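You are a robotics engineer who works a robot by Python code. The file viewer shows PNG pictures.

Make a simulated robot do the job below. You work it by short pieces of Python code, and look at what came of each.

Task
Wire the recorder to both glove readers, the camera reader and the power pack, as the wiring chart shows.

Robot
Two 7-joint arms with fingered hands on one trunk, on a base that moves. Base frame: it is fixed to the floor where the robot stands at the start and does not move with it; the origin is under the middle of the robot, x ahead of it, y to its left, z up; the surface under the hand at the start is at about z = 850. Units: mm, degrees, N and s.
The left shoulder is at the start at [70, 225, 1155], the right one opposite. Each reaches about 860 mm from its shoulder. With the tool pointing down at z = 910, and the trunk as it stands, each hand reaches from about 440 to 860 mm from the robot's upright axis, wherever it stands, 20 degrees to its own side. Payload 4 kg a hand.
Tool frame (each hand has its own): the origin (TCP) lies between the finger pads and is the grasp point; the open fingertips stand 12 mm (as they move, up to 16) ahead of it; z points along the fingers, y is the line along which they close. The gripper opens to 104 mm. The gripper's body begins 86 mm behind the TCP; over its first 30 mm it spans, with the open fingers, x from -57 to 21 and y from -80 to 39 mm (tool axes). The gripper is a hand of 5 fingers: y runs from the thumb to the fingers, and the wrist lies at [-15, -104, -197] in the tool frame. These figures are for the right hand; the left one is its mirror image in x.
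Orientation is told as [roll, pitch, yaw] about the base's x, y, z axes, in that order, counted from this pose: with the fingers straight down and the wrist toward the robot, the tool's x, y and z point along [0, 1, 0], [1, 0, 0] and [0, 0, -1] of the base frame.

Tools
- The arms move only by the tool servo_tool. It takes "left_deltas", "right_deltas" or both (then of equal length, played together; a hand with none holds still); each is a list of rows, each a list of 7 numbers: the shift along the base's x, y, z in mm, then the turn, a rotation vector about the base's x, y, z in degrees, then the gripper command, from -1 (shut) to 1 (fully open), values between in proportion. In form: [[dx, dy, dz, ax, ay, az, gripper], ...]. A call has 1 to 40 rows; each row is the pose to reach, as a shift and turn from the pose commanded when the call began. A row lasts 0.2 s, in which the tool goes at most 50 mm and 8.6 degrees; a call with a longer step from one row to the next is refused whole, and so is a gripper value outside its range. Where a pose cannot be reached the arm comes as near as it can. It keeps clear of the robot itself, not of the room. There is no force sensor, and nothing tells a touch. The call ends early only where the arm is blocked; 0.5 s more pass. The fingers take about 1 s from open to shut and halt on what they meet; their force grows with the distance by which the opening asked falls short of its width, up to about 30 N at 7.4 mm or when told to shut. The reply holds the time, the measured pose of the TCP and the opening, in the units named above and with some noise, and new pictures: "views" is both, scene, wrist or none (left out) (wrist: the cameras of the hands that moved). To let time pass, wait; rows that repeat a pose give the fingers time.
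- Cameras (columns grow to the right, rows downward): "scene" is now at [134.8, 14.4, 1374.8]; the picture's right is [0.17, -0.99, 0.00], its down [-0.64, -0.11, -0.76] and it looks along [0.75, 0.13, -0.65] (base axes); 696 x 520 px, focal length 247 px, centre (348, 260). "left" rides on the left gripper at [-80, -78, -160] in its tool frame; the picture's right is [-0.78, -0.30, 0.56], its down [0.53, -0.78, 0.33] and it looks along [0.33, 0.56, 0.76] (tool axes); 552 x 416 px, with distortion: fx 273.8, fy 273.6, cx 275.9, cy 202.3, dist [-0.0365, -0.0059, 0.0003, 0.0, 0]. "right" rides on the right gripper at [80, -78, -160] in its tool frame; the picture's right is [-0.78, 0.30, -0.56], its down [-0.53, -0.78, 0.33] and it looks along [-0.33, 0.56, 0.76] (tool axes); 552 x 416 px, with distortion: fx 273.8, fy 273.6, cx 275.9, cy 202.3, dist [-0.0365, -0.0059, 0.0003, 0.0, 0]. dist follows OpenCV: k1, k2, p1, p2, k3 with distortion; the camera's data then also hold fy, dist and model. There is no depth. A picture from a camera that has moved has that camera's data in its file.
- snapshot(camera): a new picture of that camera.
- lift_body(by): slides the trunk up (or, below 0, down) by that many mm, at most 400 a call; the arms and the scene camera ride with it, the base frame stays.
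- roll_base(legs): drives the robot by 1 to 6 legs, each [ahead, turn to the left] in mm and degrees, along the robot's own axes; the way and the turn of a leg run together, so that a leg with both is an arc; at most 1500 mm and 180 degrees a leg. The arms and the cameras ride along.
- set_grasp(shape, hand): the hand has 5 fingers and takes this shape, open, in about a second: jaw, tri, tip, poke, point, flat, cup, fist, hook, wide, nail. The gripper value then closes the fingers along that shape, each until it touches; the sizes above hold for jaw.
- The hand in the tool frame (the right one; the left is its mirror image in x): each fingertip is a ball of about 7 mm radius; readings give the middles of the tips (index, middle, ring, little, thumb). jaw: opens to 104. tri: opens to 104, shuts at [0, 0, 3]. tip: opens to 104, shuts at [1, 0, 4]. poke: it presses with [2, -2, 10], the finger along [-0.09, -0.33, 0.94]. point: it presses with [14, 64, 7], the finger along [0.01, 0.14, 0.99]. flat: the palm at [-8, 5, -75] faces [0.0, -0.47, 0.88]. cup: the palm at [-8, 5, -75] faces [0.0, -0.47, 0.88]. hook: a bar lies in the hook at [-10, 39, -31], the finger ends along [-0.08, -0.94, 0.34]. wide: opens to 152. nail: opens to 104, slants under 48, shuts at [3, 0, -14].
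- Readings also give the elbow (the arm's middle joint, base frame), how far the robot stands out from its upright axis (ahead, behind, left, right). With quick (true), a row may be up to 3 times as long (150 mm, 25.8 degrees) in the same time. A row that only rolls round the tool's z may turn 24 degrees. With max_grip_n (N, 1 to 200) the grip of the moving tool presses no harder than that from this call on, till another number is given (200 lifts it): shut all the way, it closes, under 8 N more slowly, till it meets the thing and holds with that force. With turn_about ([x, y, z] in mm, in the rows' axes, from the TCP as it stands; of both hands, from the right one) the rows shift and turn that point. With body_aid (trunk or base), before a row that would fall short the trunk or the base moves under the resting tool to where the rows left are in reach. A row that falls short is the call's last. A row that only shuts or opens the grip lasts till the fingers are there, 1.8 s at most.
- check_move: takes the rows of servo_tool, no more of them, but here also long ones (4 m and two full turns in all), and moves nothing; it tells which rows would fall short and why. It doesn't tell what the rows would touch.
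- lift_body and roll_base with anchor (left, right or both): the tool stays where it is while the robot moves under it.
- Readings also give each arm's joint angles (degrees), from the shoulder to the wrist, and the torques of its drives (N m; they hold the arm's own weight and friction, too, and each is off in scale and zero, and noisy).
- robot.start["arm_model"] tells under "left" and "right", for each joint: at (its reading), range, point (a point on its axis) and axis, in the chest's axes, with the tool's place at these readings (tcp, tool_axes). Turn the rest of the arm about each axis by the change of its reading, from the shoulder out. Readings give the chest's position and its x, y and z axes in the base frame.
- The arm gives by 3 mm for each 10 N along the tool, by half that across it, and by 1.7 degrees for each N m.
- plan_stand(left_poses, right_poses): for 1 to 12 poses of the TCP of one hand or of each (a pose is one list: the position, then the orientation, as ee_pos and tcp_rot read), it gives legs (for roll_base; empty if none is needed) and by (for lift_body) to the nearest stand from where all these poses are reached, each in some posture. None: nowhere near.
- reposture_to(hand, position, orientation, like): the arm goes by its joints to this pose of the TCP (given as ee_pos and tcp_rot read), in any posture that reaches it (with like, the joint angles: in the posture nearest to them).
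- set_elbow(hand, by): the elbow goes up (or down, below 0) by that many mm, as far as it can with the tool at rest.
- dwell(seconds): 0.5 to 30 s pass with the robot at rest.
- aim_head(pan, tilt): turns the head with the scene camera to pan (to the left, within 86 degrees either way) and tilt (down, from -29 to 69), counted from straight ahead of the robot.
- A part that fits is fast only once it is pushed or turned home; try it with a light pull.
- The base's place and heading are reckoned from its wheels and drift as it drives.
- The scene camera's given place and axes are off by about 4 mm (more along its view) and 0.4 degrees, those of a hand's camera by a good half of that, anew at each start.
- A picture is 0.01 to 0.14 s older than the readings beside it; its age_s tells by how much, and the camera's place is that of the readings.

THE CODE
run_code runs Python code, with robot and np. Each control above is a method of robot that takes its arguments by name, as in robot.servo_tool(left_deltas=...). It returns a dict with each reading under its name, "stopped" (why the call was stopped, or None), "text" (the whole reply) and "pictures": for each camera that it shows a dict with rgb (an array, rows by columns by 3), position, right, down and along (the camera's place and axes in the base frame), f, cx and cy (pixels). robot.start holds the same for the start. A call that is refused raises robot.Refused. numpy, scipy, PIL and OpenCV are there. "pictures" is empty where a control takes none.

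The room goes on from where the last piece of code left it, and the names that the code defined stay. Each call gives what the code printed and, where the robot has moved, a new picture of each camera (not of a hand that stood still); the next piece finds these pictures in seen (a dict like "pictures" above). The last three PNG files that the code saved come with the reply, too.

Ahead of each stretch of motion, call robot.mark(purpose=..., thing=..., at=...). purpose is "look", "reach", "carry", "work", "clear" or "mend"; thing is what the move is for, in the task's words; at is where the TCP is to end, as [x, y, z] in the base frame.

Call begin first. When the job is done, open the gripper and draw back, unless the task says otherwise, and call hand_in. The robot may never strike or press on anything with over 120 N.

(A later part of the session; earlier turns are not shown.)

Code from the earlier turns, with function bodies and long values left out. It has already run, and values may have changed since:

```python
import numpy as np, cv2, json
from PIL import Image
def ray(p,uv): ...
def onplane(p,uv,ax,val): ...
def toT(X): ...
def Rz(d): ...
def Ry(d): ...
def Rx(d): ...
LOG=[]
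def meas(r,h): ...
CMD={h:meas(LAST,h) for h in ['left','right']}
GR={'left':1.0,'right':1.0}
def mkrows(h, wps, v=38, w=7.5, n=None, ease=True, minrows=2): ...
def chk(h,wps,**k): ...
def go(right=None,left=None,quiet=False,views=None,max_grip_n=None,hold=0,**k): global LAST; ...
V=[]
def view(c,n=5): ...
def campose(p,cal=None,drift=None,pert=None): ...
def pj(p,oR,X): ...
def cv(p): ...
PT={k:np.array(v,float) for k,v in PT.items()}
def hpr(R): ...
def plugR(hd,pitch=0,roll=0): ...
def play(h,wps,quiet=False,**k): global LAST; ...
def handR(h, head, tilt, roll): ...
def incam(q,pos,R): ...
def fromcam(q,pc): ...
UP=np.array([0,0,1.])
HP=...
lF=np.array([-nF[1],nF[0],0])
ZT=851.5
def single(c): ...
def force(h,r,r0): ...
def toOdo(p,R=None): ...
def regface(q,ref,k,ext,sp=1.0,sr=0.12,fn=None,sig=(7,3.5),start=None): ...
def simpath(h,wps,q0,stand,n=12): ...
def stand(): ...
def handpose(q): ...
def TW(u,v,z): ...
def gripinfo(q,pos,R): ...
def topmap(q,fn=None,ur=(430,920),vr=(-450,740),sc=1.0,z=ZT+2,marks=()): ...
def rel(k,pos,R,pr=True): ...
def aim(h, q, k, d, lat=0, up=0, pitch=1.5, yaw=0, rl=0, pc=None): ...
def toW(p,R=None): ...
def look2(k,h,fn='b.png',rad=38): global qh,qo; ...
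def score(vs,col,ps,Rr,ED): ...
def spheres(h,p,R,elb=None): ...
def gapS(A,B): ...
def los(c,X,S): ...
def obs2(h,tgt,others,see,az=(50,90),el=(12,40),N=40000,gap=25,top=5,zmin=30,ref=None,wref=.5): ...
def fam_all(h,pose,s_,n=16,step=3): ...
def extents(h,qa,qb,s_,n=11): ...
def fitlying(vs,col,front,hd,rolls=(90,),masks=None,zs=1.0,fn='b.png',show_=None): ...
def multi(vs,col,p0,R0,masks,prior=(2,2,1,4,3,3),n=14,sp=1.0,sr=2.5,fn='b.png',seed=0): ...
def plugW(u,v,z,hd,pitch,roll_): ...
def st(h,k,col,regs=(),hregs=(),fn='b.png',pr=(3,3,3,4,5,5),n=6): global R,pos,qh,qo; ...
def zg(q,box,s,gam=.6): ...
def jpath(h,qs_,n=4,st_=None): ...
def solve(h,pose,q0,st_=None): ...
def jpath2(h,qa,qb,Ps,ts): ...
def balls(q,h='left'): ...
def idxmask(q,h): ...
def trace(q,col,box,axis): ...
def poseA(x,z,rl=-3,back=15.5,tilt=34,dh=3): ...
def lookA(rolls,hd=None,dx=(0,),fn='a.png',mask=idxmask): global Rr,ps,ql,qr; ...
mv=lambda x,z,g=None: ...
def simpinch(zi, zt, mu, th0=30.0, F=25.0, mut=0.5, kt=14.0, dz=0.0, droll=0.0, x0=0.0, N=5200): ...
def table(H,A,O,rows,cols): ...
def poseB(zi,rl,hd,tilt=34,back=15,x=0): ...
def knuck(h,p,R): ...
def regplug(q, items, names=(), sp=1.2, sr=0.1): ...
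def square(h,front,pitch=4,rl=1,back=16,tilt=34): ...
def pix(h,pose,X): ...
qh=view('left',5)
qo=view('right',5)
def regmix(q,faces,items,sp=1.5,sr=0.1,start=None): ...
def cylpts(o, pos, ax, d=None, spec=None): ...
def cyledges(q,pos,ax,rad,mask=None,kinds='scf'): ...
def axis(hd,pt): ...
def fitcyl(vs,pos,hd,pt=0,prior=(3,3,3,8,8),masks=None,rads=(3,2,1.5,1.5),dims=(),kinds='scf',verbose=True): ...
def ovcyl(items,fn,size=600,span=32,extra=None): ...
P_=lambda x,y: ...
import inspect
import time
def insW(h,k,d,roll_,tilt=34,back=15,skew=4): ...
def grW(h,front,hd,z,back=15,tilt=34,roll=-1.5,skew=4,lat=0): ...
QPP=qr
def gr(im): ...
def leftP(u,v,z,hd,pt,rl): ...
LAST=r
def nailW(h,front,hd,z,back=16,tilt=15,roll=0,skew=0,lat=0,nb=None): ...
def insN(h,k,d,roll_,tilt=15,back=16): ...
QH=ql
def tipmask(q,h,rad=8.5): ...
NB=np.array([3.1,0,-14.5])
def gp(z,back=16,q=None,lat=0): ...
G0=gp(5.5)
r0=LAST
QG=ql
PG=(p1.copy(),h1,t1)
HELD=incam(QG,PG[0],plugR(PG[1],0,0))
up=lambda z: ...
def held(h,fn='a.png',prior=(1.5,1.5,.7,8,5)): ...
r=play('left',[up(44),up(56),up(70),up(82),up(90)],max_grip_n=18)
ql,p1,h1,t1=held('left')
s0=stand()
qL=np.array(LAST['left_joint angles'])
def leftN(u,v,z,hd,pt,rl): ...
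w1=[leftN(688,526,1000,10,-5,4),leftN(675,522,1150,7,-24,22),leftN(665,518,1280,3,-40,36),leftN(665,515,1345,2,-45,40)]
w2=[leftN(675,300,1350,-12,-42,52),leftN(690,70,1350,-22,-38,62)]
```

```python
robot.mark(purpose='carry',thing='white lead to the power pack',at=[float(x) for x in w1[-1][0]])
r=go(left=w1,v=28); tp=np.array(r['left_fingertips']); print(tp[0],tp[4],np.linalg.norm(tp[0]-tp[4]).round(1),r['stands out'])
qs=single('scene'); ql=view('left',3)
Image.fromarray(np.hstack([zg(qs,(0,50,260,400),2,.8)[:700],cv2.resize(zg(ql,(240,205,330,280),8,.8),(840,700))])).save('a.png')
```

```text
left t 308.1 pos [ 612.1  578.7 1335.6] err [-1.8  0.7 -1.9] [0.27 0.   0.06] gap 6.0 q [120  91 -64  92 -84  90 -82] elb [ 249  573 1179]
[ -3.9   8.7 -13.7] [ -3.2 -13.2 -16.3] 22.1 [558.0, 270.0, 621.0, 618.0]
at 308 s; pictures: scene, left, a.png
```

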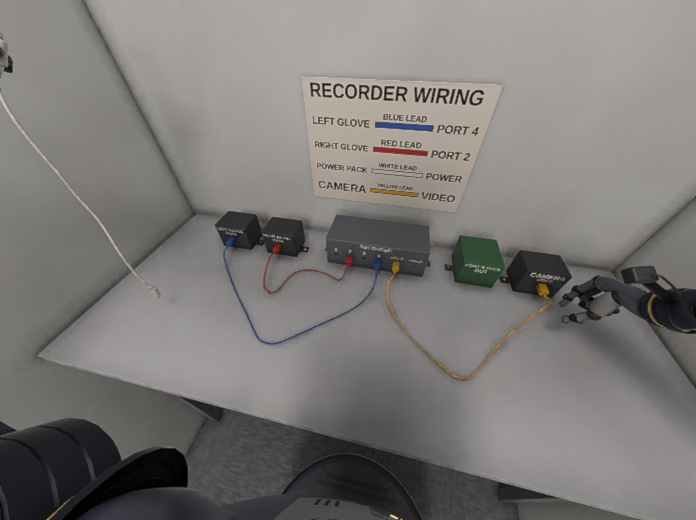

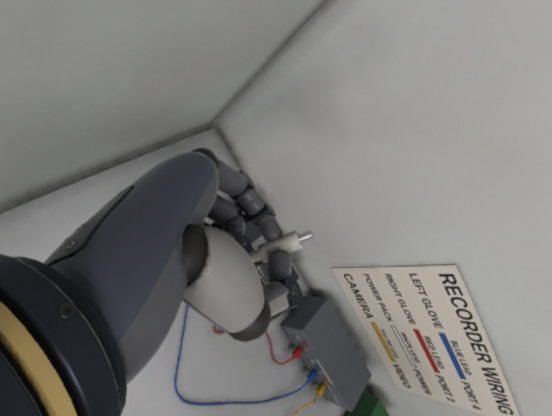

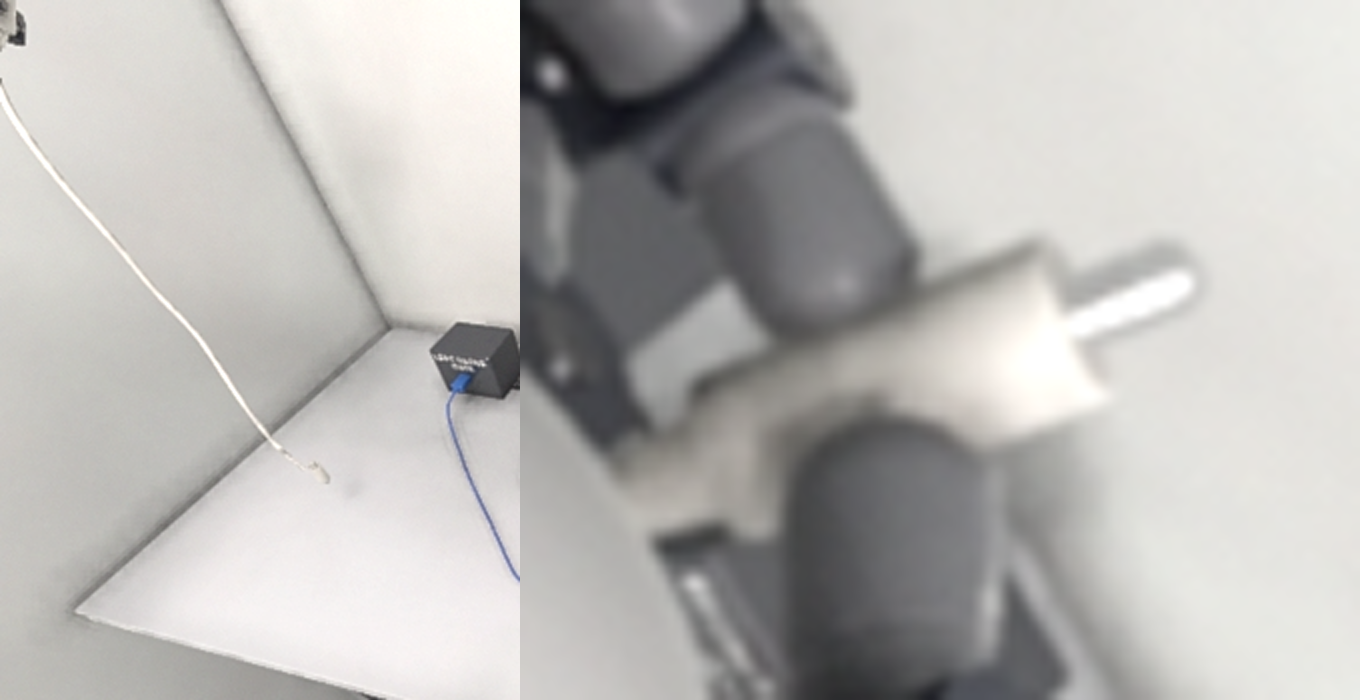

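```python
qs=view('scene',8); Image.fromarray(zg(qs,(130,265,190,315),14,.9)).save('a.png')
c=cv(qs); o_,v_=ray(c,(158.5,296.5))
for z in (860,880,900,920): print(z,toT(onplane(c,(158.5,296.5),2,z)).round())
for hd in (96,106,116,130,145):
    P=toOdo(*nailW('right',TW(662,40,0),hd,6)); print('right pick hd',hd); fam_all('right',P,s0,n=8,step=4)
P=insN('right','pow',0,65); print('ins'); fam_all('right',P,s0,n=8,step=3)
```

```text
860 [639. 563. 860.]
880 [628. 541. 880.]
900 [618. 519. 900.]
920 [607. 498. 920.]
right pick hd 96
  family
      [  4.  -9. -35. 121. -15. -91.  34.] [ 344. -170.  847.] 107
      [ -5. -23. -27. 121. -23. -85.  18.] [298. -97. 869.] 107
      [ 61.  24. -90. 121.  22. -86. 103.] [ 580. -345. 1019.] 107
      [ 103.    7. -131.  121.   35.  -62.  145.] [ 631. -258. 1233.] 107
      [ 120.  -12. -147.  121.   32.  -47.  172.] [ 594. -154. 1314.] 107
  family
      [  47.   22.  -76.  121. -164.   90.  -91.] [ 540. -337.  958.] 107
      [  83.   20. -111.  121. -150.   76.  -58.] [ 622. -325. 1122.] 107
      [ 118.   -9. -145.  121. -147.   49.  -11.] [ 600. -166. 1308.] 107
      [ 120.  -11. -147.  121. -148.   47.   -8.] [ 594. -154. 1314.] 107
right pick hd 106
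  family
      [  35.   21.  -62.  121. -164.   86. -113.] [ 496. -331.  916.] 107
      [  75.   26. -103.  121. -151.   70.  -76.] [ 603. -356. 1086.] 107
      [ 112.    2. -141.  121. -153.   47.  -29.] [ 619. -230. 1280.] 107
      [ 118.   -6. -147.  121. -157.   43.  -16.] [ 604. -188. 1307.] 107
right pick hd 116
  family
      [  8.  -6. -29. 119.   5. -90.  16.] [ 370. -189.  848.] 107
      [ 22.  13. -45. 119.  17. -86.  40.] [ 443. -291.  874.] 107
      [ 63.  30. -89. 119.  31. -67.  82.] [ 574. -376. 1036.] 107
      [ 103.   15. -132.  119.   28.  -45.  126.] [ 625. -300. 1231.] 107
      [ 116.    0. -146.  119.   17.  -37.  155.] [ 612. -221. 1298.] 107
  family
      [  21.   11.  -44.  119. -164.   86. -142.] [ 437. -283.  869.] 107
      [  58.   29.  -84.  119. -150.   69. -103.] [ 562. -375. 1014.] 107
      [ 100.   18. -128.  119. -151.   47.  -60.] [ 625. -316. 1210.] 107
      [ 116.   -0. -147.  119. -164.   37.  -24.] [ 611. -218. 1300.] 107
right pick hd 130
  family
      [ 14.  -2. -28. 115.  19. -91.   8.] [ 402. -214.  853.] 107
      [ 27.  17. -46. 115.  32. -80.  29.] [ 468. -313.  891.] 107
      [ 68.  31. -92. 115.  42. -54.  66.] [ 580. -386. 1060.] 107
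      [ 104.   17. -133.  115.   29.  -31.  112.] [ 622. -314. 1233.] 107
      [ 115.    5. -147.  115.    6.  -25.  148.] [ 614. -246. 1292.] 107
  family
      [  14.   -0.  -29.  115. -160.   90. -171.] [ 406. -220.  854.] 107
      [  48.   29.  -69.  115. -141.   66. -131.] [ 534. -373.  973.] 107
      [  90.   26. -117.  115. -141.   40.  -92.] [ 612. -362. 1159.] 107
      [ 111.   10. -142.  115. -164.   26.  -47.] [ 619. -273. 1272.] 107
      [ 111.   10. -142.  115. -164.   26.  -47.] [ 619. -273. 1272.] 107
right pick hd 145
  family
      [  27.   12.  -39.  110. -138.   83. -172.] [ 468. -289.  886.] 107
      [  58.   31.  -78.  110. -123.   55. -147.] [ 560. -382. 1016.] 107
      [  97.   23. -125.  110. -126.   23. -113.] [ 617. -346. 1196.] 107
      [ 110.   12. -142.  110. -164.   11.  -61.] [ 620. -285. 1266.] 107
      [ 110.   12. -142.  110. -164.   11.  -61.] [ 620. -285. 1266.] 107
  family
      [ 18.  -2. -25. 110.  31. -93.  -6.] [ 426. -215.  862.] 106
      [ 31.  16. -44. 110.  45. -79.  12.] [ 484. -312.  901.] 107
      [ 70.  31. -92. 110.  59. -46.  41.] [ 583. -386. 1069.] 107
      [ 103.   19. -133.  110.   45.  -17.   82.] [ 620. -322. 1229.] 107
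      [ 112.    8. -145.  110.   -4.  -11.  142.] [ 617. -267. 1279.] 107
      [ 113.    7. -147.  110.  -13.  -11.  153.] [ 616. -258. 1285.] 107
  family
      [  17.   -4.  -24.  110. -151.   94.  172.] [ 421. -203.  861.] 105
      [  12.  -19.  -12.  110. -164.  101.  156.] [ 390. -122.  870.] 95
ins
  family
      [  34.   -1.   -7.   89. -152.  104.  -59.] [ 509. -223.  908.] 107
      [  40.   16.  -28.   89. -131.   92.  -44.] [ 525. -315.  935.] 107
      [  60.   34.  -65.   89. -106.   68.  -30.] [ 559. -402. 1036.] 107
      [  88.   36. -106.   89.  -84.   44.  -28.] [ 587. -409. 1153.] 107
      [ 108.   25. -139.   89.  -50.   24.  -43.] [ 604. -358. 1248.] 107
      [ 112.   20. -147.   89.  -31.   20.  -57.] [ 606. -333. 1270.] 107
  family
      [  34.   -3.   -5.   89.   26. -105.  119.] [ 507. -211.  907.] 107
      [  35.  -20.   15.   89.    2. -110.  101.] [ 502. -121.  927.] 107
      [ 43.  22. -36.  89.  56. -86. 141.] [ 533. -344.  955.] 107
      [ 67.  36. -75.  89.  79. -62. 151.] [ 567. -410. 1065.] 107
      [  94.   34. -116.   89.  103.  -38.  151.] [ 593. -401. 1181.] 107
      [ 110.   22. -144.   89.  141.  -21.  130.] [ 605. -344. 1262.] 107
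      [ 112.   20. -147.   89.  149.  -20.  123.] [ 606. -333. 1270.] 107
at 311 s; pictures: a.png
```

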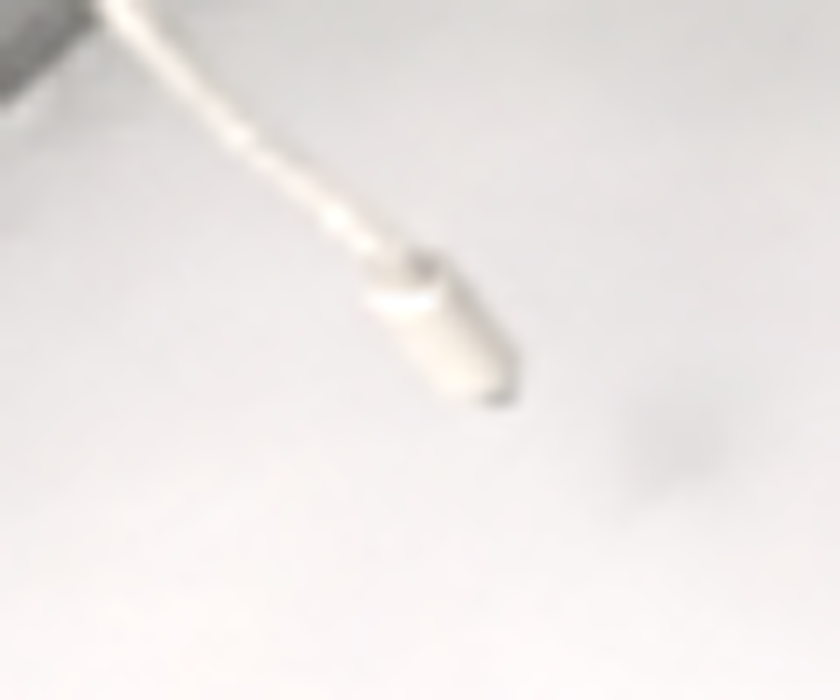

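```python
sh=onplane(c,(178,296.5),2,ZT); print('shadow',toT(sh).round())
o_,v_=ray(c,(165,293.2)); t_=((sh-o_)[:2]@v_[:2])/(v_[:2]@v_[:2]); tipz=(o_+v_*t_)[2]; print('tip',toT(o_+v_*t_).round())
ZTD=1345-(tipz-ZT); print('touch-down at pinch z',ZTD)
def hp_(u,v,z,hd,pt,rl,a=20):
    f=np.array([np.cos(np.radians(hd-6)),np.sin(np.radians(hd-6))]); return leftN(u+a*f[0],v+a*f[1],z,hd,pt,rl)
PPL=insN('left','PP',-60,68)+(None,)
wp=[hp_(636,330,1352,-8,-43,50),hp_(628,190,1346,-15,-41,57),hp_(638,110,ZTD+20,-19,-39,60),hp_(656,55,ZTD-3,-20,-36,62),hp_(680,-5,ZTD-52,-20,-32,64),hp_(684,-105,ZTD-158,-16,-22,66),hp_(690,-195,ZTD-268,-7,-11,68),hp_(728,-240,945,2,-3,68),PPL]
q_=simpath('left',wp,np.array(LAST['left_joint angles']),s0)
SR=spheres('right',*toW(*CMD['right']))
for w in wp:
    S=spheres('left',*toW(w[0],w[1])); T=np.array([toT(s[:3]) for s in S]); print('umax',(T[:,0]+S[:,3]).max().round(),'zmin',(T[:,2]-S[:,3]).min().round(),'head',(np.linalg.norm(T-[300,-5,1380],axis=1)-S[:,3]).min().round(),'right',gapS(S,SR).round())
def timed(h,wps,vmax,n_acc,n_dec,slow=None):
    # rows along the flowing path with a ramped speed
    rows,end,g=mkrows(h,wps,n=400,ease=False); P=np.vstack([np.zeros(3),rows[:,:3]]); s=np.r_[0,np.cumsum(np.linalg.norm(np.diff(P,axis=0),axis=1))]
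    for N in range(4,41):
        t=np.arange(N)+.5; sp=np.minimum(1,np.minimum(t/n_acc,(N-t)/n_dec))
        if slow: sp=sp*np.interp(t/N,*slow)
        if s[-1]/sp.sum()*sp.max()<=vmax: break
    u=np.cumsum(sp)/sp.sum()*s[-1]; full=np.vstack([np.r_[np.zeros(6),GR[h]],rows]); return np.array([np.interp(u,s,full[:,k]) for k in range(7)]).T,end,g
rows,end,g=timed('left',wp,42,6,4); print(len(rows)); print(robot.check_move(left_deltas=rows.tolist())['text'][:200])
```

```text
shadow [654. 522. 852.]
tip [639. 529. 883.]
touch-down at pinch z 1313.4780418358919
  q [120.  84. -64. 109. -69.  85. -63.] err 0.0 elbow [ 338.  543. 1203.] v range 543.0 546.0 cam 107
  q [119.  72. -64. 118. -65.  76. -49.] err 0.3 elbow [ 397.  526. 1233.] v range 526.0 542.0 cam 107
  q [117.  62. -67. 119. -68.  69. -43.] err 0.1 elbow [ 449.  499. 1255.] v range 499.0 524.0 cam 107
  q [115.  53. -70. 117. -72.  65. -38.] err 0.0 elbow [ 490.  471. 1266.] v range 471.0 497.0 cam 107
  q [111.  44. -76. 115. -78.  60. -33.] err 0.1 elbow [ 533.  433. 1264.] v range 433.0 468.0 cam 107
  q [106.  27. -86. 113. -92.  55. -14.] err 0.2 elbow [ 592.  352. 1253.] v range 352.0 427.0 cam 107
  q [  98.    9.  -94.  101. -102.   52.    4.] err 0.2 elbow [ 628.  254. 1212.] v range 254.0 343.0 cam 107
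  q [  88.   -1.  -99.   83. -104.   49.    7.] err 0.2 elbow [ 632.  192. 1154.] v range 192.0 249.0 cam 107
  q [  82.   -4. -101.   71. -101.   46.    2.] err 0.1 elbow [ 627.  175. 1120.] v range 175.0 190.0 cam 107
umax 683.0 zmin 1302.0 head 432.0 right 666.0
umax 678.0 zmin 1295.0 head 349.0 right 535.0
umax 691.0 zmin 1283.0 head 314.0 right 453.0
umax 710.0 zmin 1261.0 head 301.0 right 392.0
umax 735.0 zmin 1214.0 head 299.0 right 318.0
umax 752.0 zmin 1115.0 head 297.0 right 194.0
umax 769.0 zmin 1009.0 head 345.0 right 110.0
umax 808.0 zmin 908.0 head 435.0 right 107.0
umax 841.0 zmin 855.0 head 491.0 right 116.0
30
every row is in reach
left fingertips at the last pose, as now bent (base frame): [[802.0, -150.0, 884.0], [775.0, -119.0, 909.0], [758.0, -120.0, 911.0], [744.0, -119.0, 913.0], [802.0, -157.0, 904.0
at 311 s; pictures: scene
```

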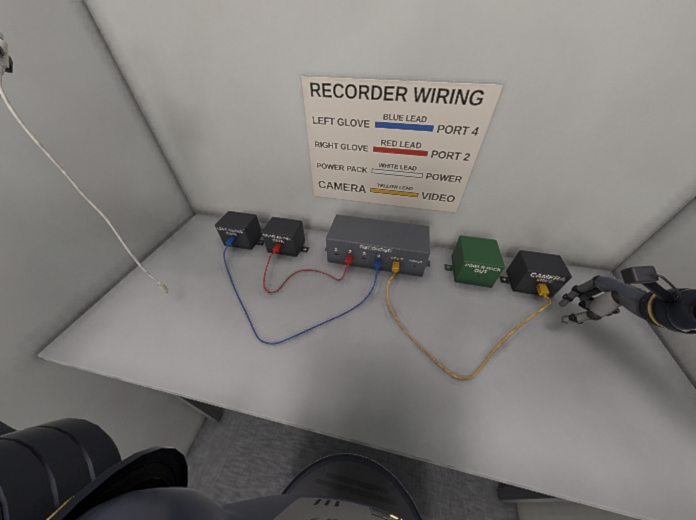

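```python
q=QH; hp=handpose(q); c=cv(q)
Image.fromarray(zg(q,(190,135,300,260),7,.6)).save('a.png')
def intool(uv,x):
    o_,v_=ray(c,uv); o2=hp[1].T@(o_-hp[0]); v2=hp[1].T@v_; return o2+v2*(x-o2[0])/v2[0]
for nm,uv in (('tip',(267,220)),('DIP',(255,200)),('PIP',(235,177)),('MCP',(203,162))):
    print(nm,[intool(uv,x).round().tolist() for x in (-3,-6,-9)])
for rl in (60,64,68):
    P=toW(*insN('left','PP',0,rl)); print(rl,[(round((P[0]+P[1]@np.array(X))[2]-ZT-9)) for X in ((-4,27,-24),(-6,42,-42),(-8,30,-72),(10,31,-50),(44,27,-78))])
```

```text
tip [[-3.0, 19.0, -14.0], [-6.0, 15.0, -20.0], [-9.0, 11.0, -25.0]]
DIP [[-3.0, 33.0, -22.0], [-6.0, 29.0, -27.0], [-9.0, 24.0, -32.0]]
PIP [[-3.0, 46.0, -38.0], [-6.0, 41.0, -43.0], [-9.0, 36.0, -48.0]]
MCP [[-3.0, 42.0, -68.0], [-6.0, 37.0, -72.0], [-9.0, 33.0, -75.0]]
60 [13, 9, 34, 20, 33]
64 [11, 6, 29, 17, 29]
68 [10, 3, 25, 14, 25]
at 311 s; pictures: a.png
```

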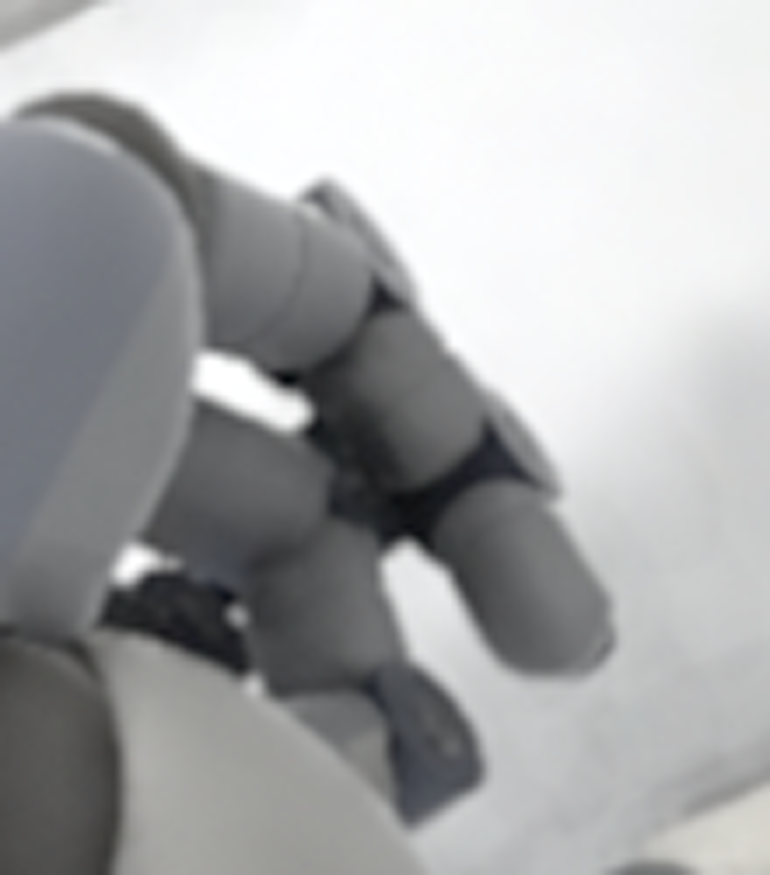

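```python
P=insN('left','PP',-55,60); PPL=(P[0]+UP*4,P[1],None)
wp=[hp_(636,330,1352,-8,-43,48),hp_(628,190,1347,-15,-41,54),hp_(638,110,ZTD+19,-19,-39,57),hp_(656,55,ZTD-4,-20,-36,58),hp_(680,-5,ZTD-53,-20,-32,59),hp_(684,-105,ZTD-160,-16,-22,60),hp_(690,-195,ZTD-270,-7,-11,60),hp_(730,-240,948,2,-3,60),PPL]
def runrows(h,rows,end,g,**k):
    global LAST
    r=robot.servo_tool(**{h+'_deltas':np.array(rows).tolist()},**k); LAST=r; CMD[h]=end; GR[h]=g; LOG.append((dict(CMD),{k:v for k,v in r.items() if k!='pictures'}))
    if r['stopped']: print('STOPPED',r['stopped'],r['text'][:600])
    p,R=meas(r,h); tp=np.array(r[h+'_fingertips']); print(h,'t',r['time'],'err',(p-end[0]).round(1),'gap',r[h+'_finger_gap'],'d',np.linalg.norm(tp[0]-tp[4]).round(1),'q',np.round(r[h+'_joint angles']).astype(int),'elb',toT(r[h+'_elbow']).round()); return r
rows,end,g=timed('left',wp,40,6,4); txt=robot.check_move(left_deltas=rows.tolist())['text']; print(len(rows),txt[:60])
if txt.startswith('every'):
    robot.mark(purpose='carry',thing='white lead to the power pack (its free plug is laid down on the way)',at=[float(x) for x in PPL[0]])
    r=runrows('left',rows,end,g); time.sleep(.6); look2('PP','left',rad=70); qs=view('scene',6); topmap(qs,'a.png',vr=(-450,400),sc=1.4)
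```

```text
31 every row is in reach
left fingertips at the last pose, as n
left t 318.0 err [ 0.1 -1.7 -1. ] gap 5.6 d 21.4 q [  81   -8  -95   67 -104   59   -1] elb [ 623.  154. 1113.]
at 318 s; pictures: scene, left, b.png, a.png
```

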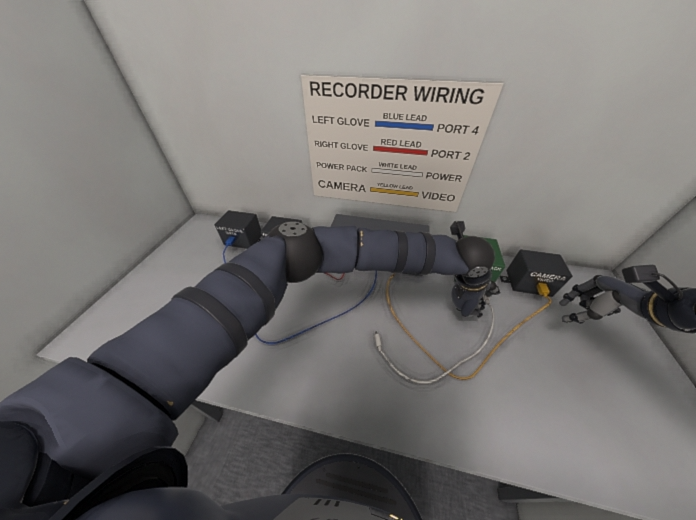

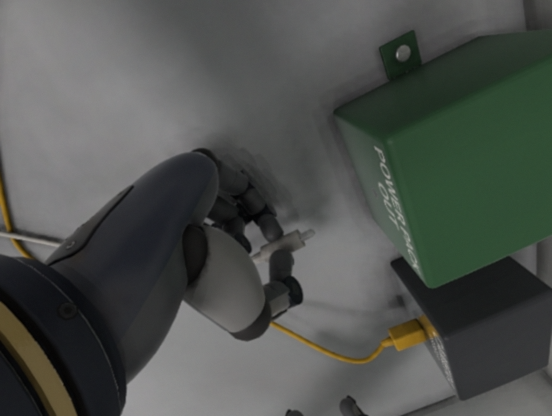

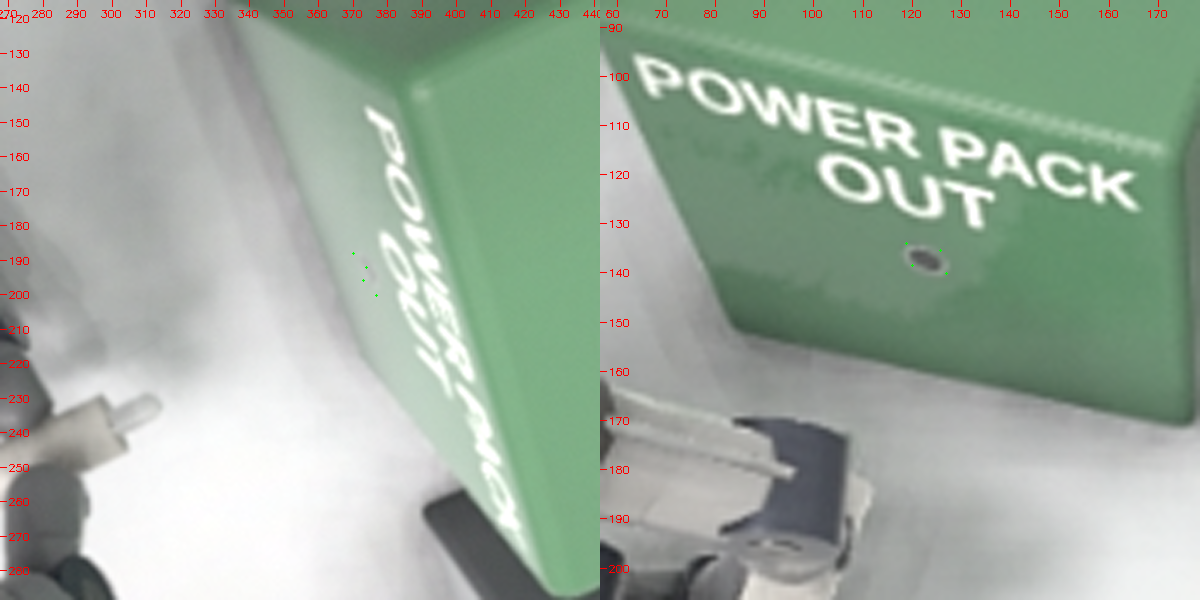

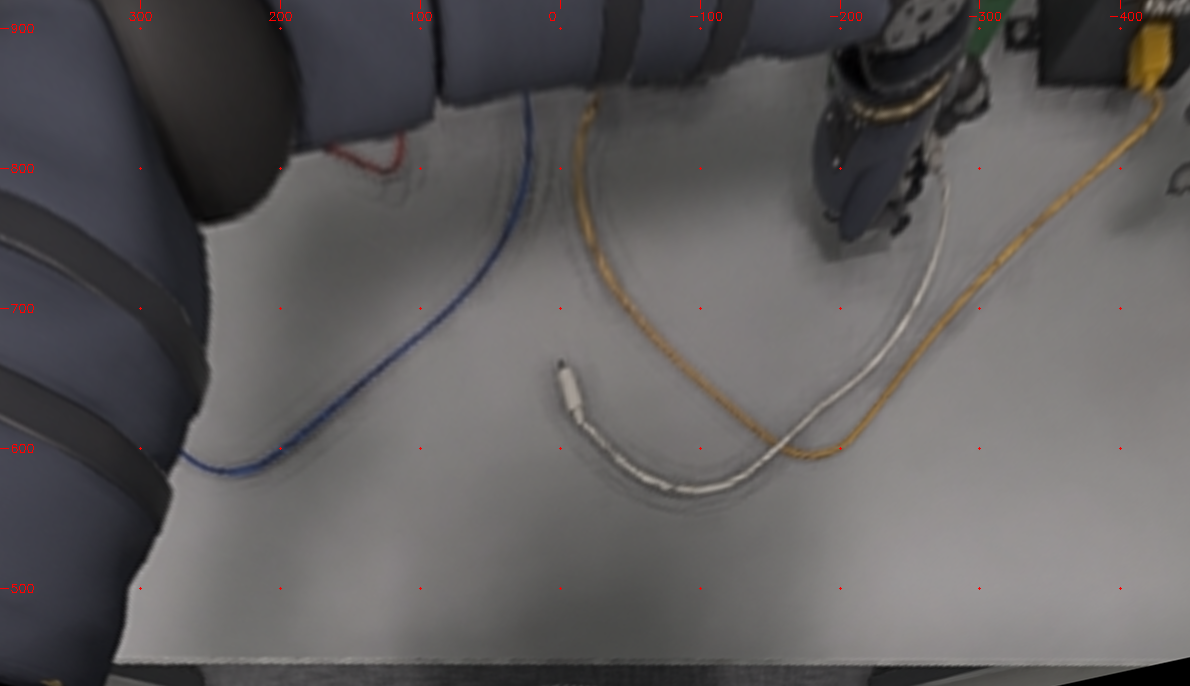

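```python
ps,Rr=fromcam(qh,HELD); a_=hpr(Rr); rel('PP',ps,Rr)
ovcyl([(qh,ps,a_[0],a_[1]),(qo,ps,a_[0],a_[1])],'a.png',span=45,size=700)
Image.fromarray(qo['rgb']).save('b.png')
```

```text
front [-54.2   -2.19   5.08] tip [-45.71  -2.4    5.47] yaw/pitch/roll [ -1.4  -2.6 -60.1]
at 318 s; pictures: a.png, b.png
```

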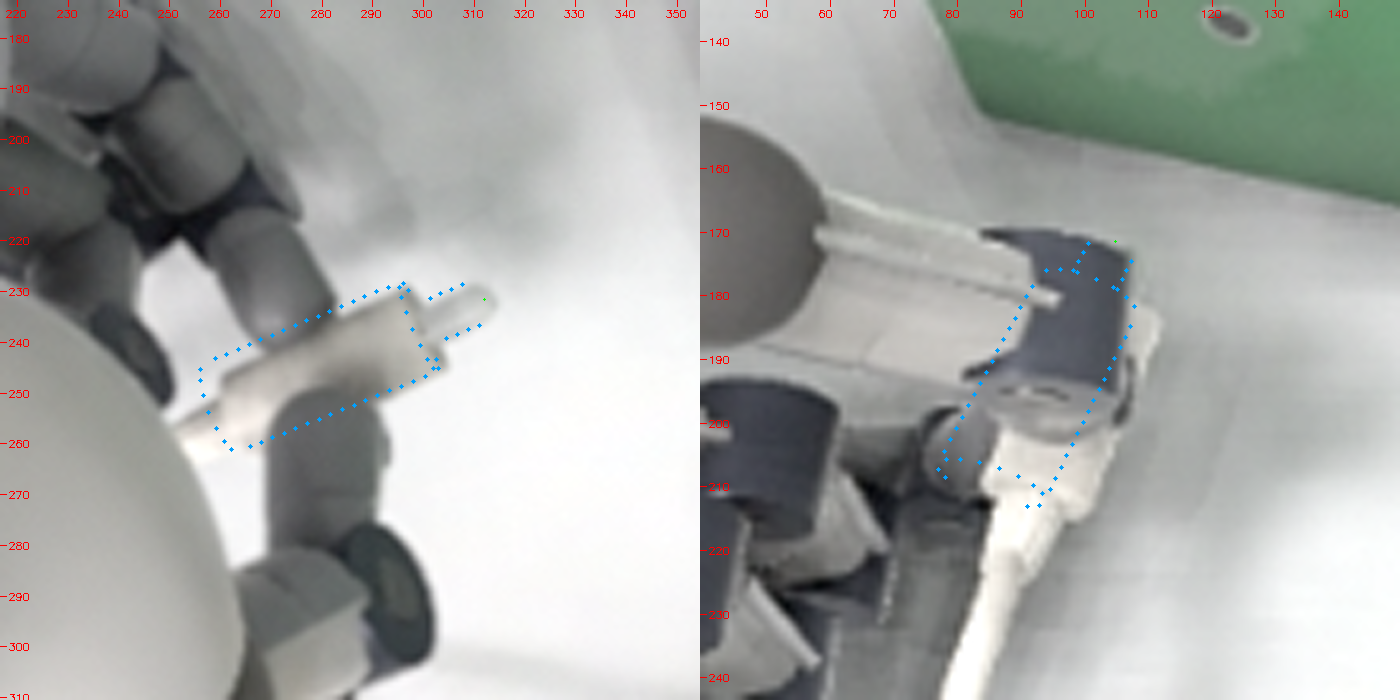

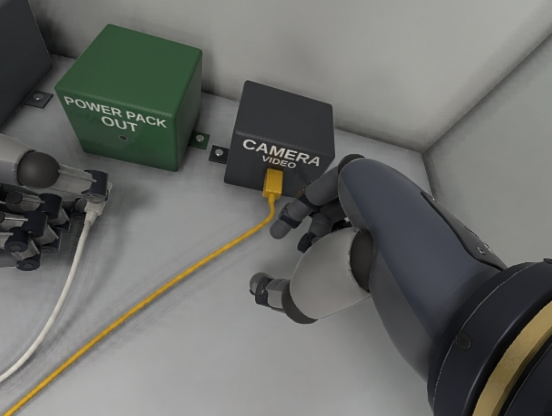

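```python
EXP=(42,-42,-8,30)
regface(qo,QPP,'PP',EXP); regface(qh,QPP,'PP',(42,-42,3,30),sp=1.5,fn='b.png')
def thumbN(q,h):
    # the other hand's thumb in the nail shape, seen from q
    m=np.zeros(q['rgb'].shape[:2],np.uint8); oR=campose(q); p,R=HP; tp=np.array(q['rd'][h+'_fingertips'])[4]
    for d,rr in [([0,0,0],6.5),([0,-8,-3],7.5),([0,-16,-6],9.5),([0,-20,-18],10),([0,-24,-30],11)]:
        X=p+R@(tp+d); u=pj(q,oR,X)[0]; cv2.circle(m,(int(u[0]+.5),int(u[1]+.5)),int(rr*q['f']/((X-oR[0])@oR[1][:,2])+.5),1,-1)
    return m
HP=handpose(qh); ps,Rr=fromcam(qh,HELD); a_=hpr(Rr)
ms=[tipmask(qh,'left',7),thumbN(qo,'left')]
res=[fitcyl([qh,qo],ps+HP[1][:,2]*dz,a_[0],a_[1]+dp,prior=(3,3,3,8,8),masks=ms,rads=(2.5,1.5,1.2),verbose=False) for dz in (2,3.5,5) for dp in (-3,3)]
for x in res: print(np.round(x[4]),end=' '); rel('PP',x[0],plugR(x[1],x[2],0))
p1,h1,t1,E,sc=max(res,key=lambda x:x[4]); ovcyl([(qh,p1,h1,t1,E[0]),(qo,p1,h1,t1,E[1])],'a.png',span=32,size=700,extra=balls(qh))
def inhand(q,p1,h1,t1):
    hp=handpose(q); tp=np.array(q['rd'][q['cam']+'_fingertips'])[[0,4]]; a=hp[1].T@axis(h1,t1); f=hp[1].T@(p1-hp[0]); m=tp.mean(0); c=f+a*((m-f)@a)
    print('axis in tool',a.round(3),'back',round(-(m-f)@a,1),'axis minus tips middle',(c-m).round(1),'d',np.linalg.norm(tp[0]-tp[1]).round(1))
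inhand(qh,p1,h1,t1); inhand(QG,*PG)
```

```text
pert [ 0.32 -0.12  0.83 -0.11 -0.01  0.12] corr 0.994 sd [0.38 0.48 0.5  0.09 0.06 0.09]
pert [-2.71 -0.31  1.57  0.06 -0.28  0.22] corr 0.924 sd [0.17 0.3  0.44 0.1  0.05 0.06]
31.0 front [-55.29  -4.32   4.99] tip [-46.85  -4.1    5.97] yaw/pitch/roll [ 1.5 -6.6  0. ]
35.0 front [-54.81  -5.19   3.22] tip [-46.33  -5.47   2.62] yaw/pitch/roll [-1.9  4.   0. ]
42.0 front [-55.4   -5.12   3.51] tip [-46.93  -4.76   4.07] yaw/pitch/roll [ 2.5 -3.8  0. ]
40.0 front [-54.77  -5.34   3.  ] tip [-46.27  -5.08   3.2 ] yaw/pitch/roll [ 1.7 -1.3  0. ]
41.0 front [-55.36  -5.16   3.44] tip [-46.88  -4.8    3.96] yaw/pitch/roll [ 2.4 -3.5  0. ]
47.0 front [-54.79  -5.03   2.87] tip [-46.32  -4.37   2.49] yaw/pitch/roll [4.5 2.5 0. ]
axis in tool [-0.972  0.087  0.218] back 16.1 axis minus tips middle [ 1.1 -1.6  5.7] d 21.4
axis in tool [-0.966 -0.044  0.255] back 16.2 axis minus tips middle [ 0.2 -1.   0.5] d 22.9
at 318 s; pictures: b.png, a.png
```

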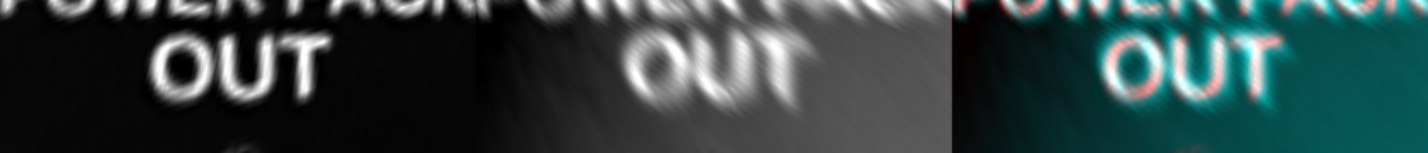

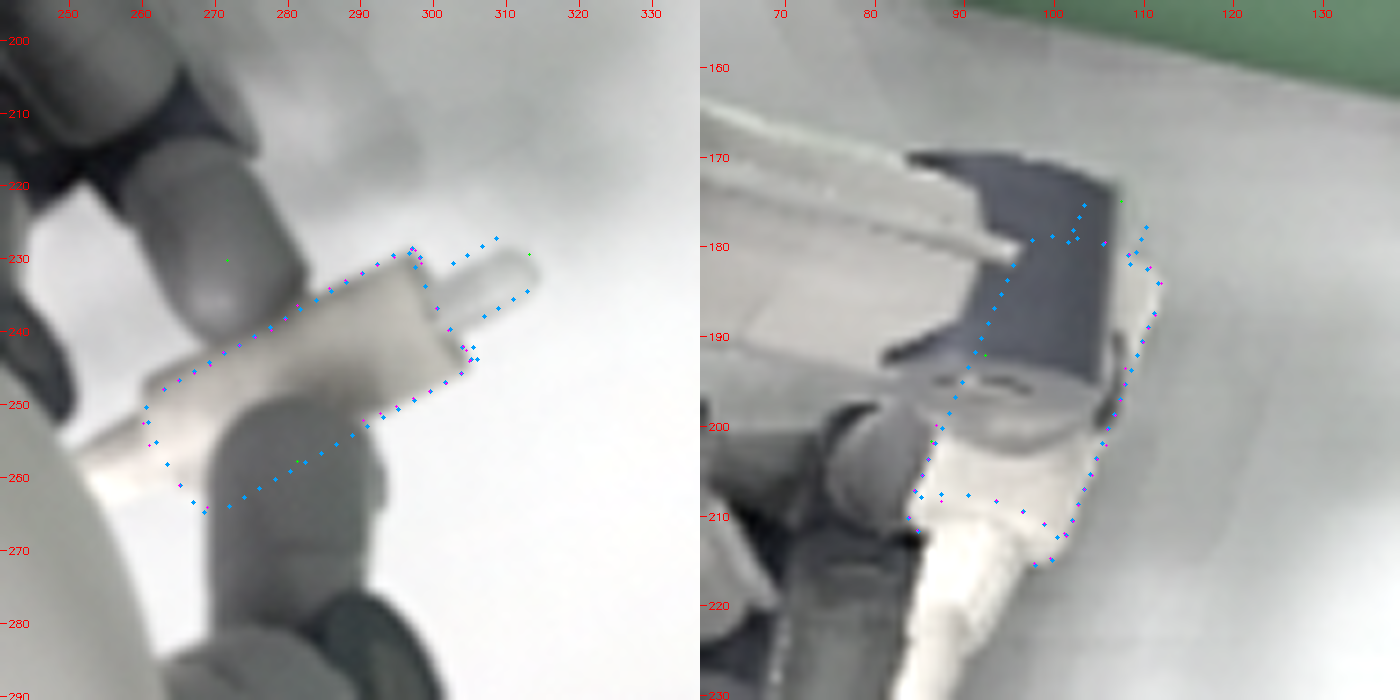

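```python
EXP=(46,-46,-8,44); EXL=(46,-46,5,44)
regface(qo,QPP,'PP',EXP); regface(qh,QPP,'PP',EXL,sp=1.5,fn='c.png'); HP=handpose(qh)
q_old=qh; q_new=view('left',6); print(q_new['rd']['time'])
r=robot.dwell(seconds=1.5); LAST=r; q_n2=view('left',6); print(r['time'],r['left_finger_gap'],r['left_fingertips'][0],r['left_fingertips'][4])
def shift(a,b,box):
    A=np.sqrt(a['rgbf'].mean(2))[box[1]:box[3],box[0]:box[2]].astype(np.float32); B=np.sqrt(b['rgbf'].mean(2))[box[1]:box[3],box[0]:box[2]].astype(np.float32)
    W_=np.eye(2,3,dtype=np.float32); cc,W_=cv2.findTransformECC(A,B,W_,cv2.MOTION_TRANSLATION,(3,100,1e-5),None,1); return W_[:,2].round(2),round(cc,3)
for nm,box in (('plug front',(288,224,320,250)),('thumb',(266,255,296,285)),('index',(255,210,280,236))): print(nm,shift(q_old,q_n2,box))
Image.fromarray(np.hstack([zg(q,(250,215,325,275),9,.9) for q in (V[QG['id']+2],q_n2)])).save('a.png')
```

```text
pert [ 0.16 -0.08  0.78 -0.11 -0.04  0.11] corr 0.994 sd [0.38 0.45 0.45 0.09 0.06 0.08]
pert [-2.47 -0.99 -0.26 -0.   -0.47  0.07] corr 0.839 sd [0.18 0.27 0.43 0.1  0.05 0.05]
318.0
319.5 6.1 [-4.1, 9.3, -14.2] [-4.7, -12.1, -15.0]
plug front (array([-0.63, -0.66], dtype=float32), 0.991)
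thumb (array([ 0.36, -0.39], dtype=float32), 0.915)
index (array([-0.99,  0.31], dtype=float32), 0.957)
at 320 s; pictures: scene, c.png, a.png
```

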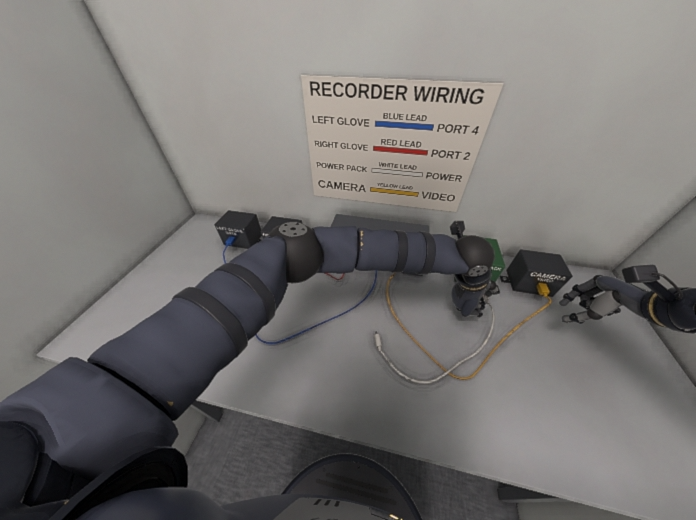

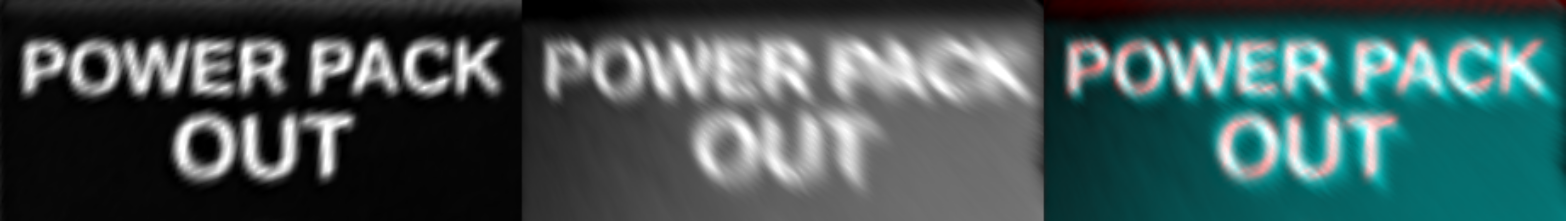

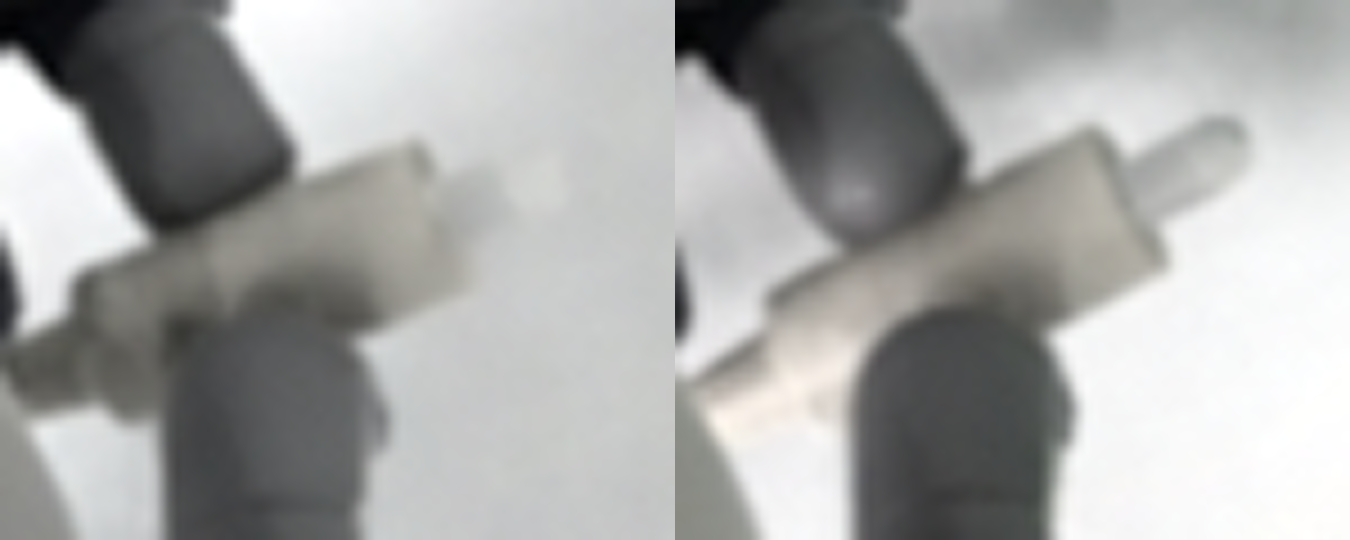

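```python
src=inspect.getsource(cyledges).replace("g=abs(pr[:-6]-pr[6:]);","g=abs(pr[:-6]-pr[6:]) if not q.get('sgn') or (sp_[0]=='c' and q['sgn']>0 and False) else np.clip(q['sgn']*(pr[6:]-pr[:-6]),0,None);"); exec(src)
EXL=(46,-46,5,39)
def both(k,h,ref,exo,exh,reg_h=True):
    global qh,qo,HP
    qh=view(h,6); qo=view('left' if h=='right' else 'right',6); regface(qo,ref,k,exo)
    if reg_h: regface(qh,ref,k,exh,sp=1.5,sr=.1)
    HP=handpose(qh); qh['sgn']=1; qo['sgn']=-1
both('PP','left',QPP,EXP,EXL); print('socket px',pj(qh,campose(qh),PT['PP']),pj(qo,campose(qo),PT['PP']))
ms=[tipmask(qh,'left',7),thumbN(qo,'left')]
res=[fitcyl([qh,qo],p1,h1+dh,t1+dp,prior=(3,3,3,8,8),masks=ms,rads=(3,2,1.5,1.2),kinds='sf',verbose=False) for dh in (-3,0) for dp in (-3,0,3)]
res=[fitcyl([qh,qo],x[0],x[1],x[2],prior=(3,3,3,8,8),masks=ms,rads=(1.5,1.2),kinds='scfn',verbose=False) for x in res]
for x in res: print(np.round(x[4]),end=' '); rel('PP',x[0],plugR(x[1],x[2],0))
p1,h1,t1,E,sc=max(res,key=lambda x:x[4]); ovcyl([(qh,p1,h1,t1,E[0]),(qo,p1,h1,t1,E[1])],'a.png',span=28,size=750,extra=balls(qh)); inhand(qh,p1,h1,t1)
```

```text
pert [ 0.22 -0.07  0.77 -0.11 -0.04  0.1 ] corr 0.994 sd [0.38 0.45 0.45 0.09 0.06 0.08]
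pert [-1.09  0.26  1.2  -0.01 -0.27  0.03] corr 0.916 sd [0.14 0.24 0.38 0.09 0.05 0.05]
socket px [[374.515 192.612]] [[122.683 137.537]]
42.0 front [-54.11  -5.24   1.87] tip [-45.61  -4.95   1.72] yaw/pitch/roll [1.9 1.  0. ]
42.0 front [-54.11  -5.24   1.87] tip [-45.61  -4.95   1.72] yaw/pitch/roll [1.9 1.  0. ]
42.0 front [-54.11  -5.24   1.87] tip [-45.62  -4.95   1.72] yaw/pitch/roll [1.9 1.  0. ]
42.0 front [-54.11  -5.24   1.87] tip [-45.61  -4.95   1.72] yaw/pitch/roll [1.9 1.  0. ]
42.0 front [-54.11  -5.24   1.87] tip [-45.61  -4.95   1.72] yaw/pitch/roll [1.9 1.  0. ]
42.0 front [-54.11  -5.24   1.87] tip [-45.61  -4.95   1.72] yaw/pitch/roll [1.9 1.  0. ]
axis in tool [-0.971  0.034  0.236] back 16.4 axis minus tips middle [ 1.3 -0.5  5.3] d 21.4
at 320 s; pictures: a.png
```

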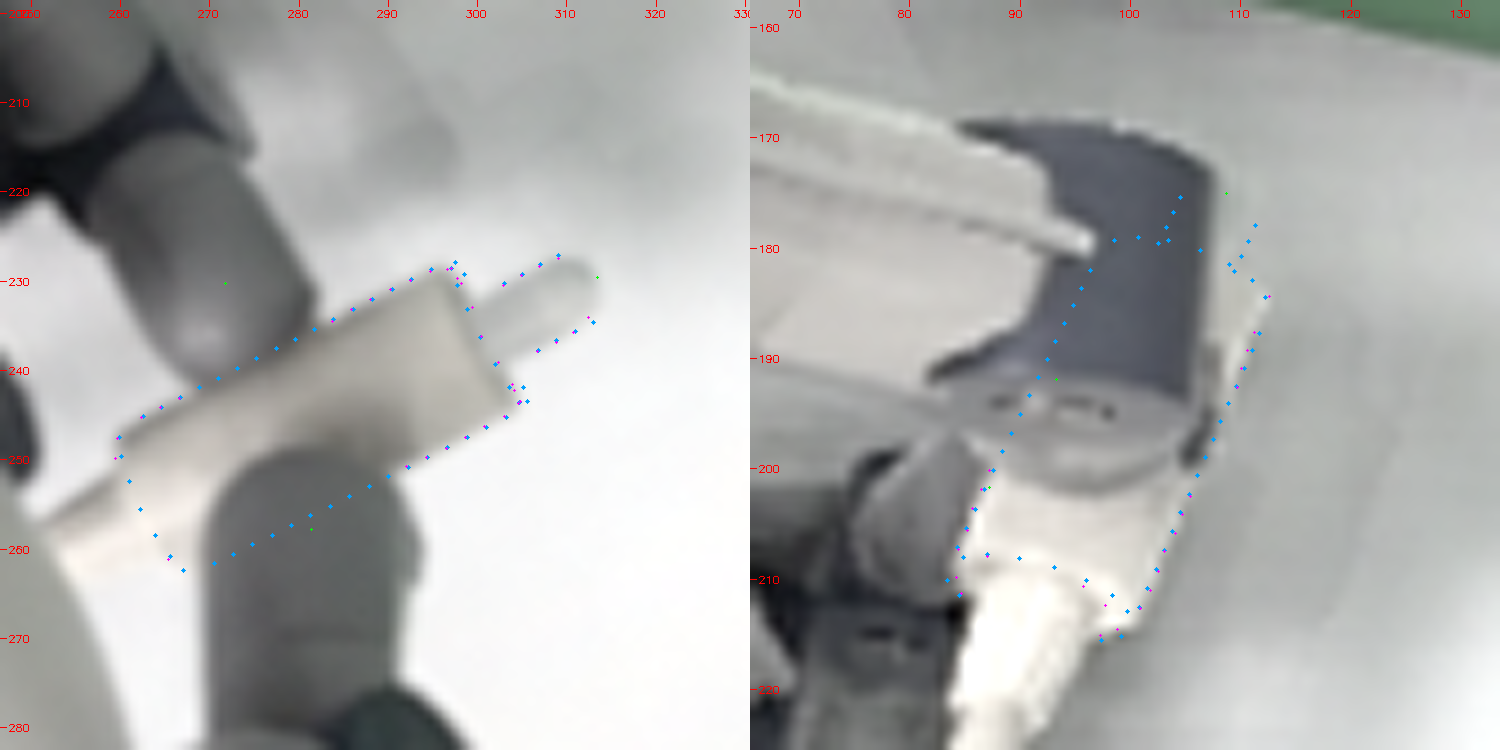

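```python
NL=9.0; HELD=incam(qh,p1,plugR(h1,t1,0))
A1=aim('left',qh,'PP',-4.5,pitch=0); Am=aim('left',qh,'PP',-22,pitch=0); print((A1[0]-CMD['left'][0]).round(1))
robot.mark(purpose='carry',thing='white plug to the power pack socket',at=[float(x) for x in A1[0]])
r=go(left=[Am,A1],v=12); time.sleep(.5); r_free=r
def wfit(k,h,ref,exo,exh,fn='a.png',reg_h=True,span=26,ms=None,prior=(2,2,2,5,5)):
    global p1,h1,t1,E,qh,qo
    both(k,h,ref,exo,exh,reg_h); ps,Rr=fromcam(qh,HELD); a_=hpr(Rr); print('held says',end=' '); rel(k,ps,Rr)
    ms=ms or [tipmask(qh,h,7),thumbN(qo,h)]
    x=fitcyl([qh,qo],ps,a_[0],a_[1],prior=prior,masks=ms,rads=(3,2,1.5,1.2),kinds='sf',verbose=False)
    p1,h1,t1,E,sc=fitcyl([qh,qo],x[0],x[1],x[2],prior=prior,masks=ms,rads=(1.5,1.2),kinds='scfn',verbose=False); print('score',round(sc),end=' '); rel(k,p1,plugR(h1,t1,0)); inhand(qh,p1,h1,t1)
    an=np.linspace(0,2*np.pi,12,endpoint=False); ring=PT[k]+3.15*(np.cos(an)[:,None]*lF+np.sin(an)[:,None]*UP)
    ovcyl([(qh,p1,h1,t1,E[0]),(qo,p1,h1,t1,E[1])],fn,span=span,size=750,extra=ring)
look2('PP','left',rad=60)
```

```text
[39.7  9.9 -2.2]
left t 320.9 pos [ 849.2 -155.1  887. ] err [ 0.7 -0.5  0.6] [0.13 0.35 0.16] gap 6.1 q [  80  -10  -93   56 -100   58  -13] elb [ 602  205 1107]
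at 321 s; pictures: scene, left, b.png
```

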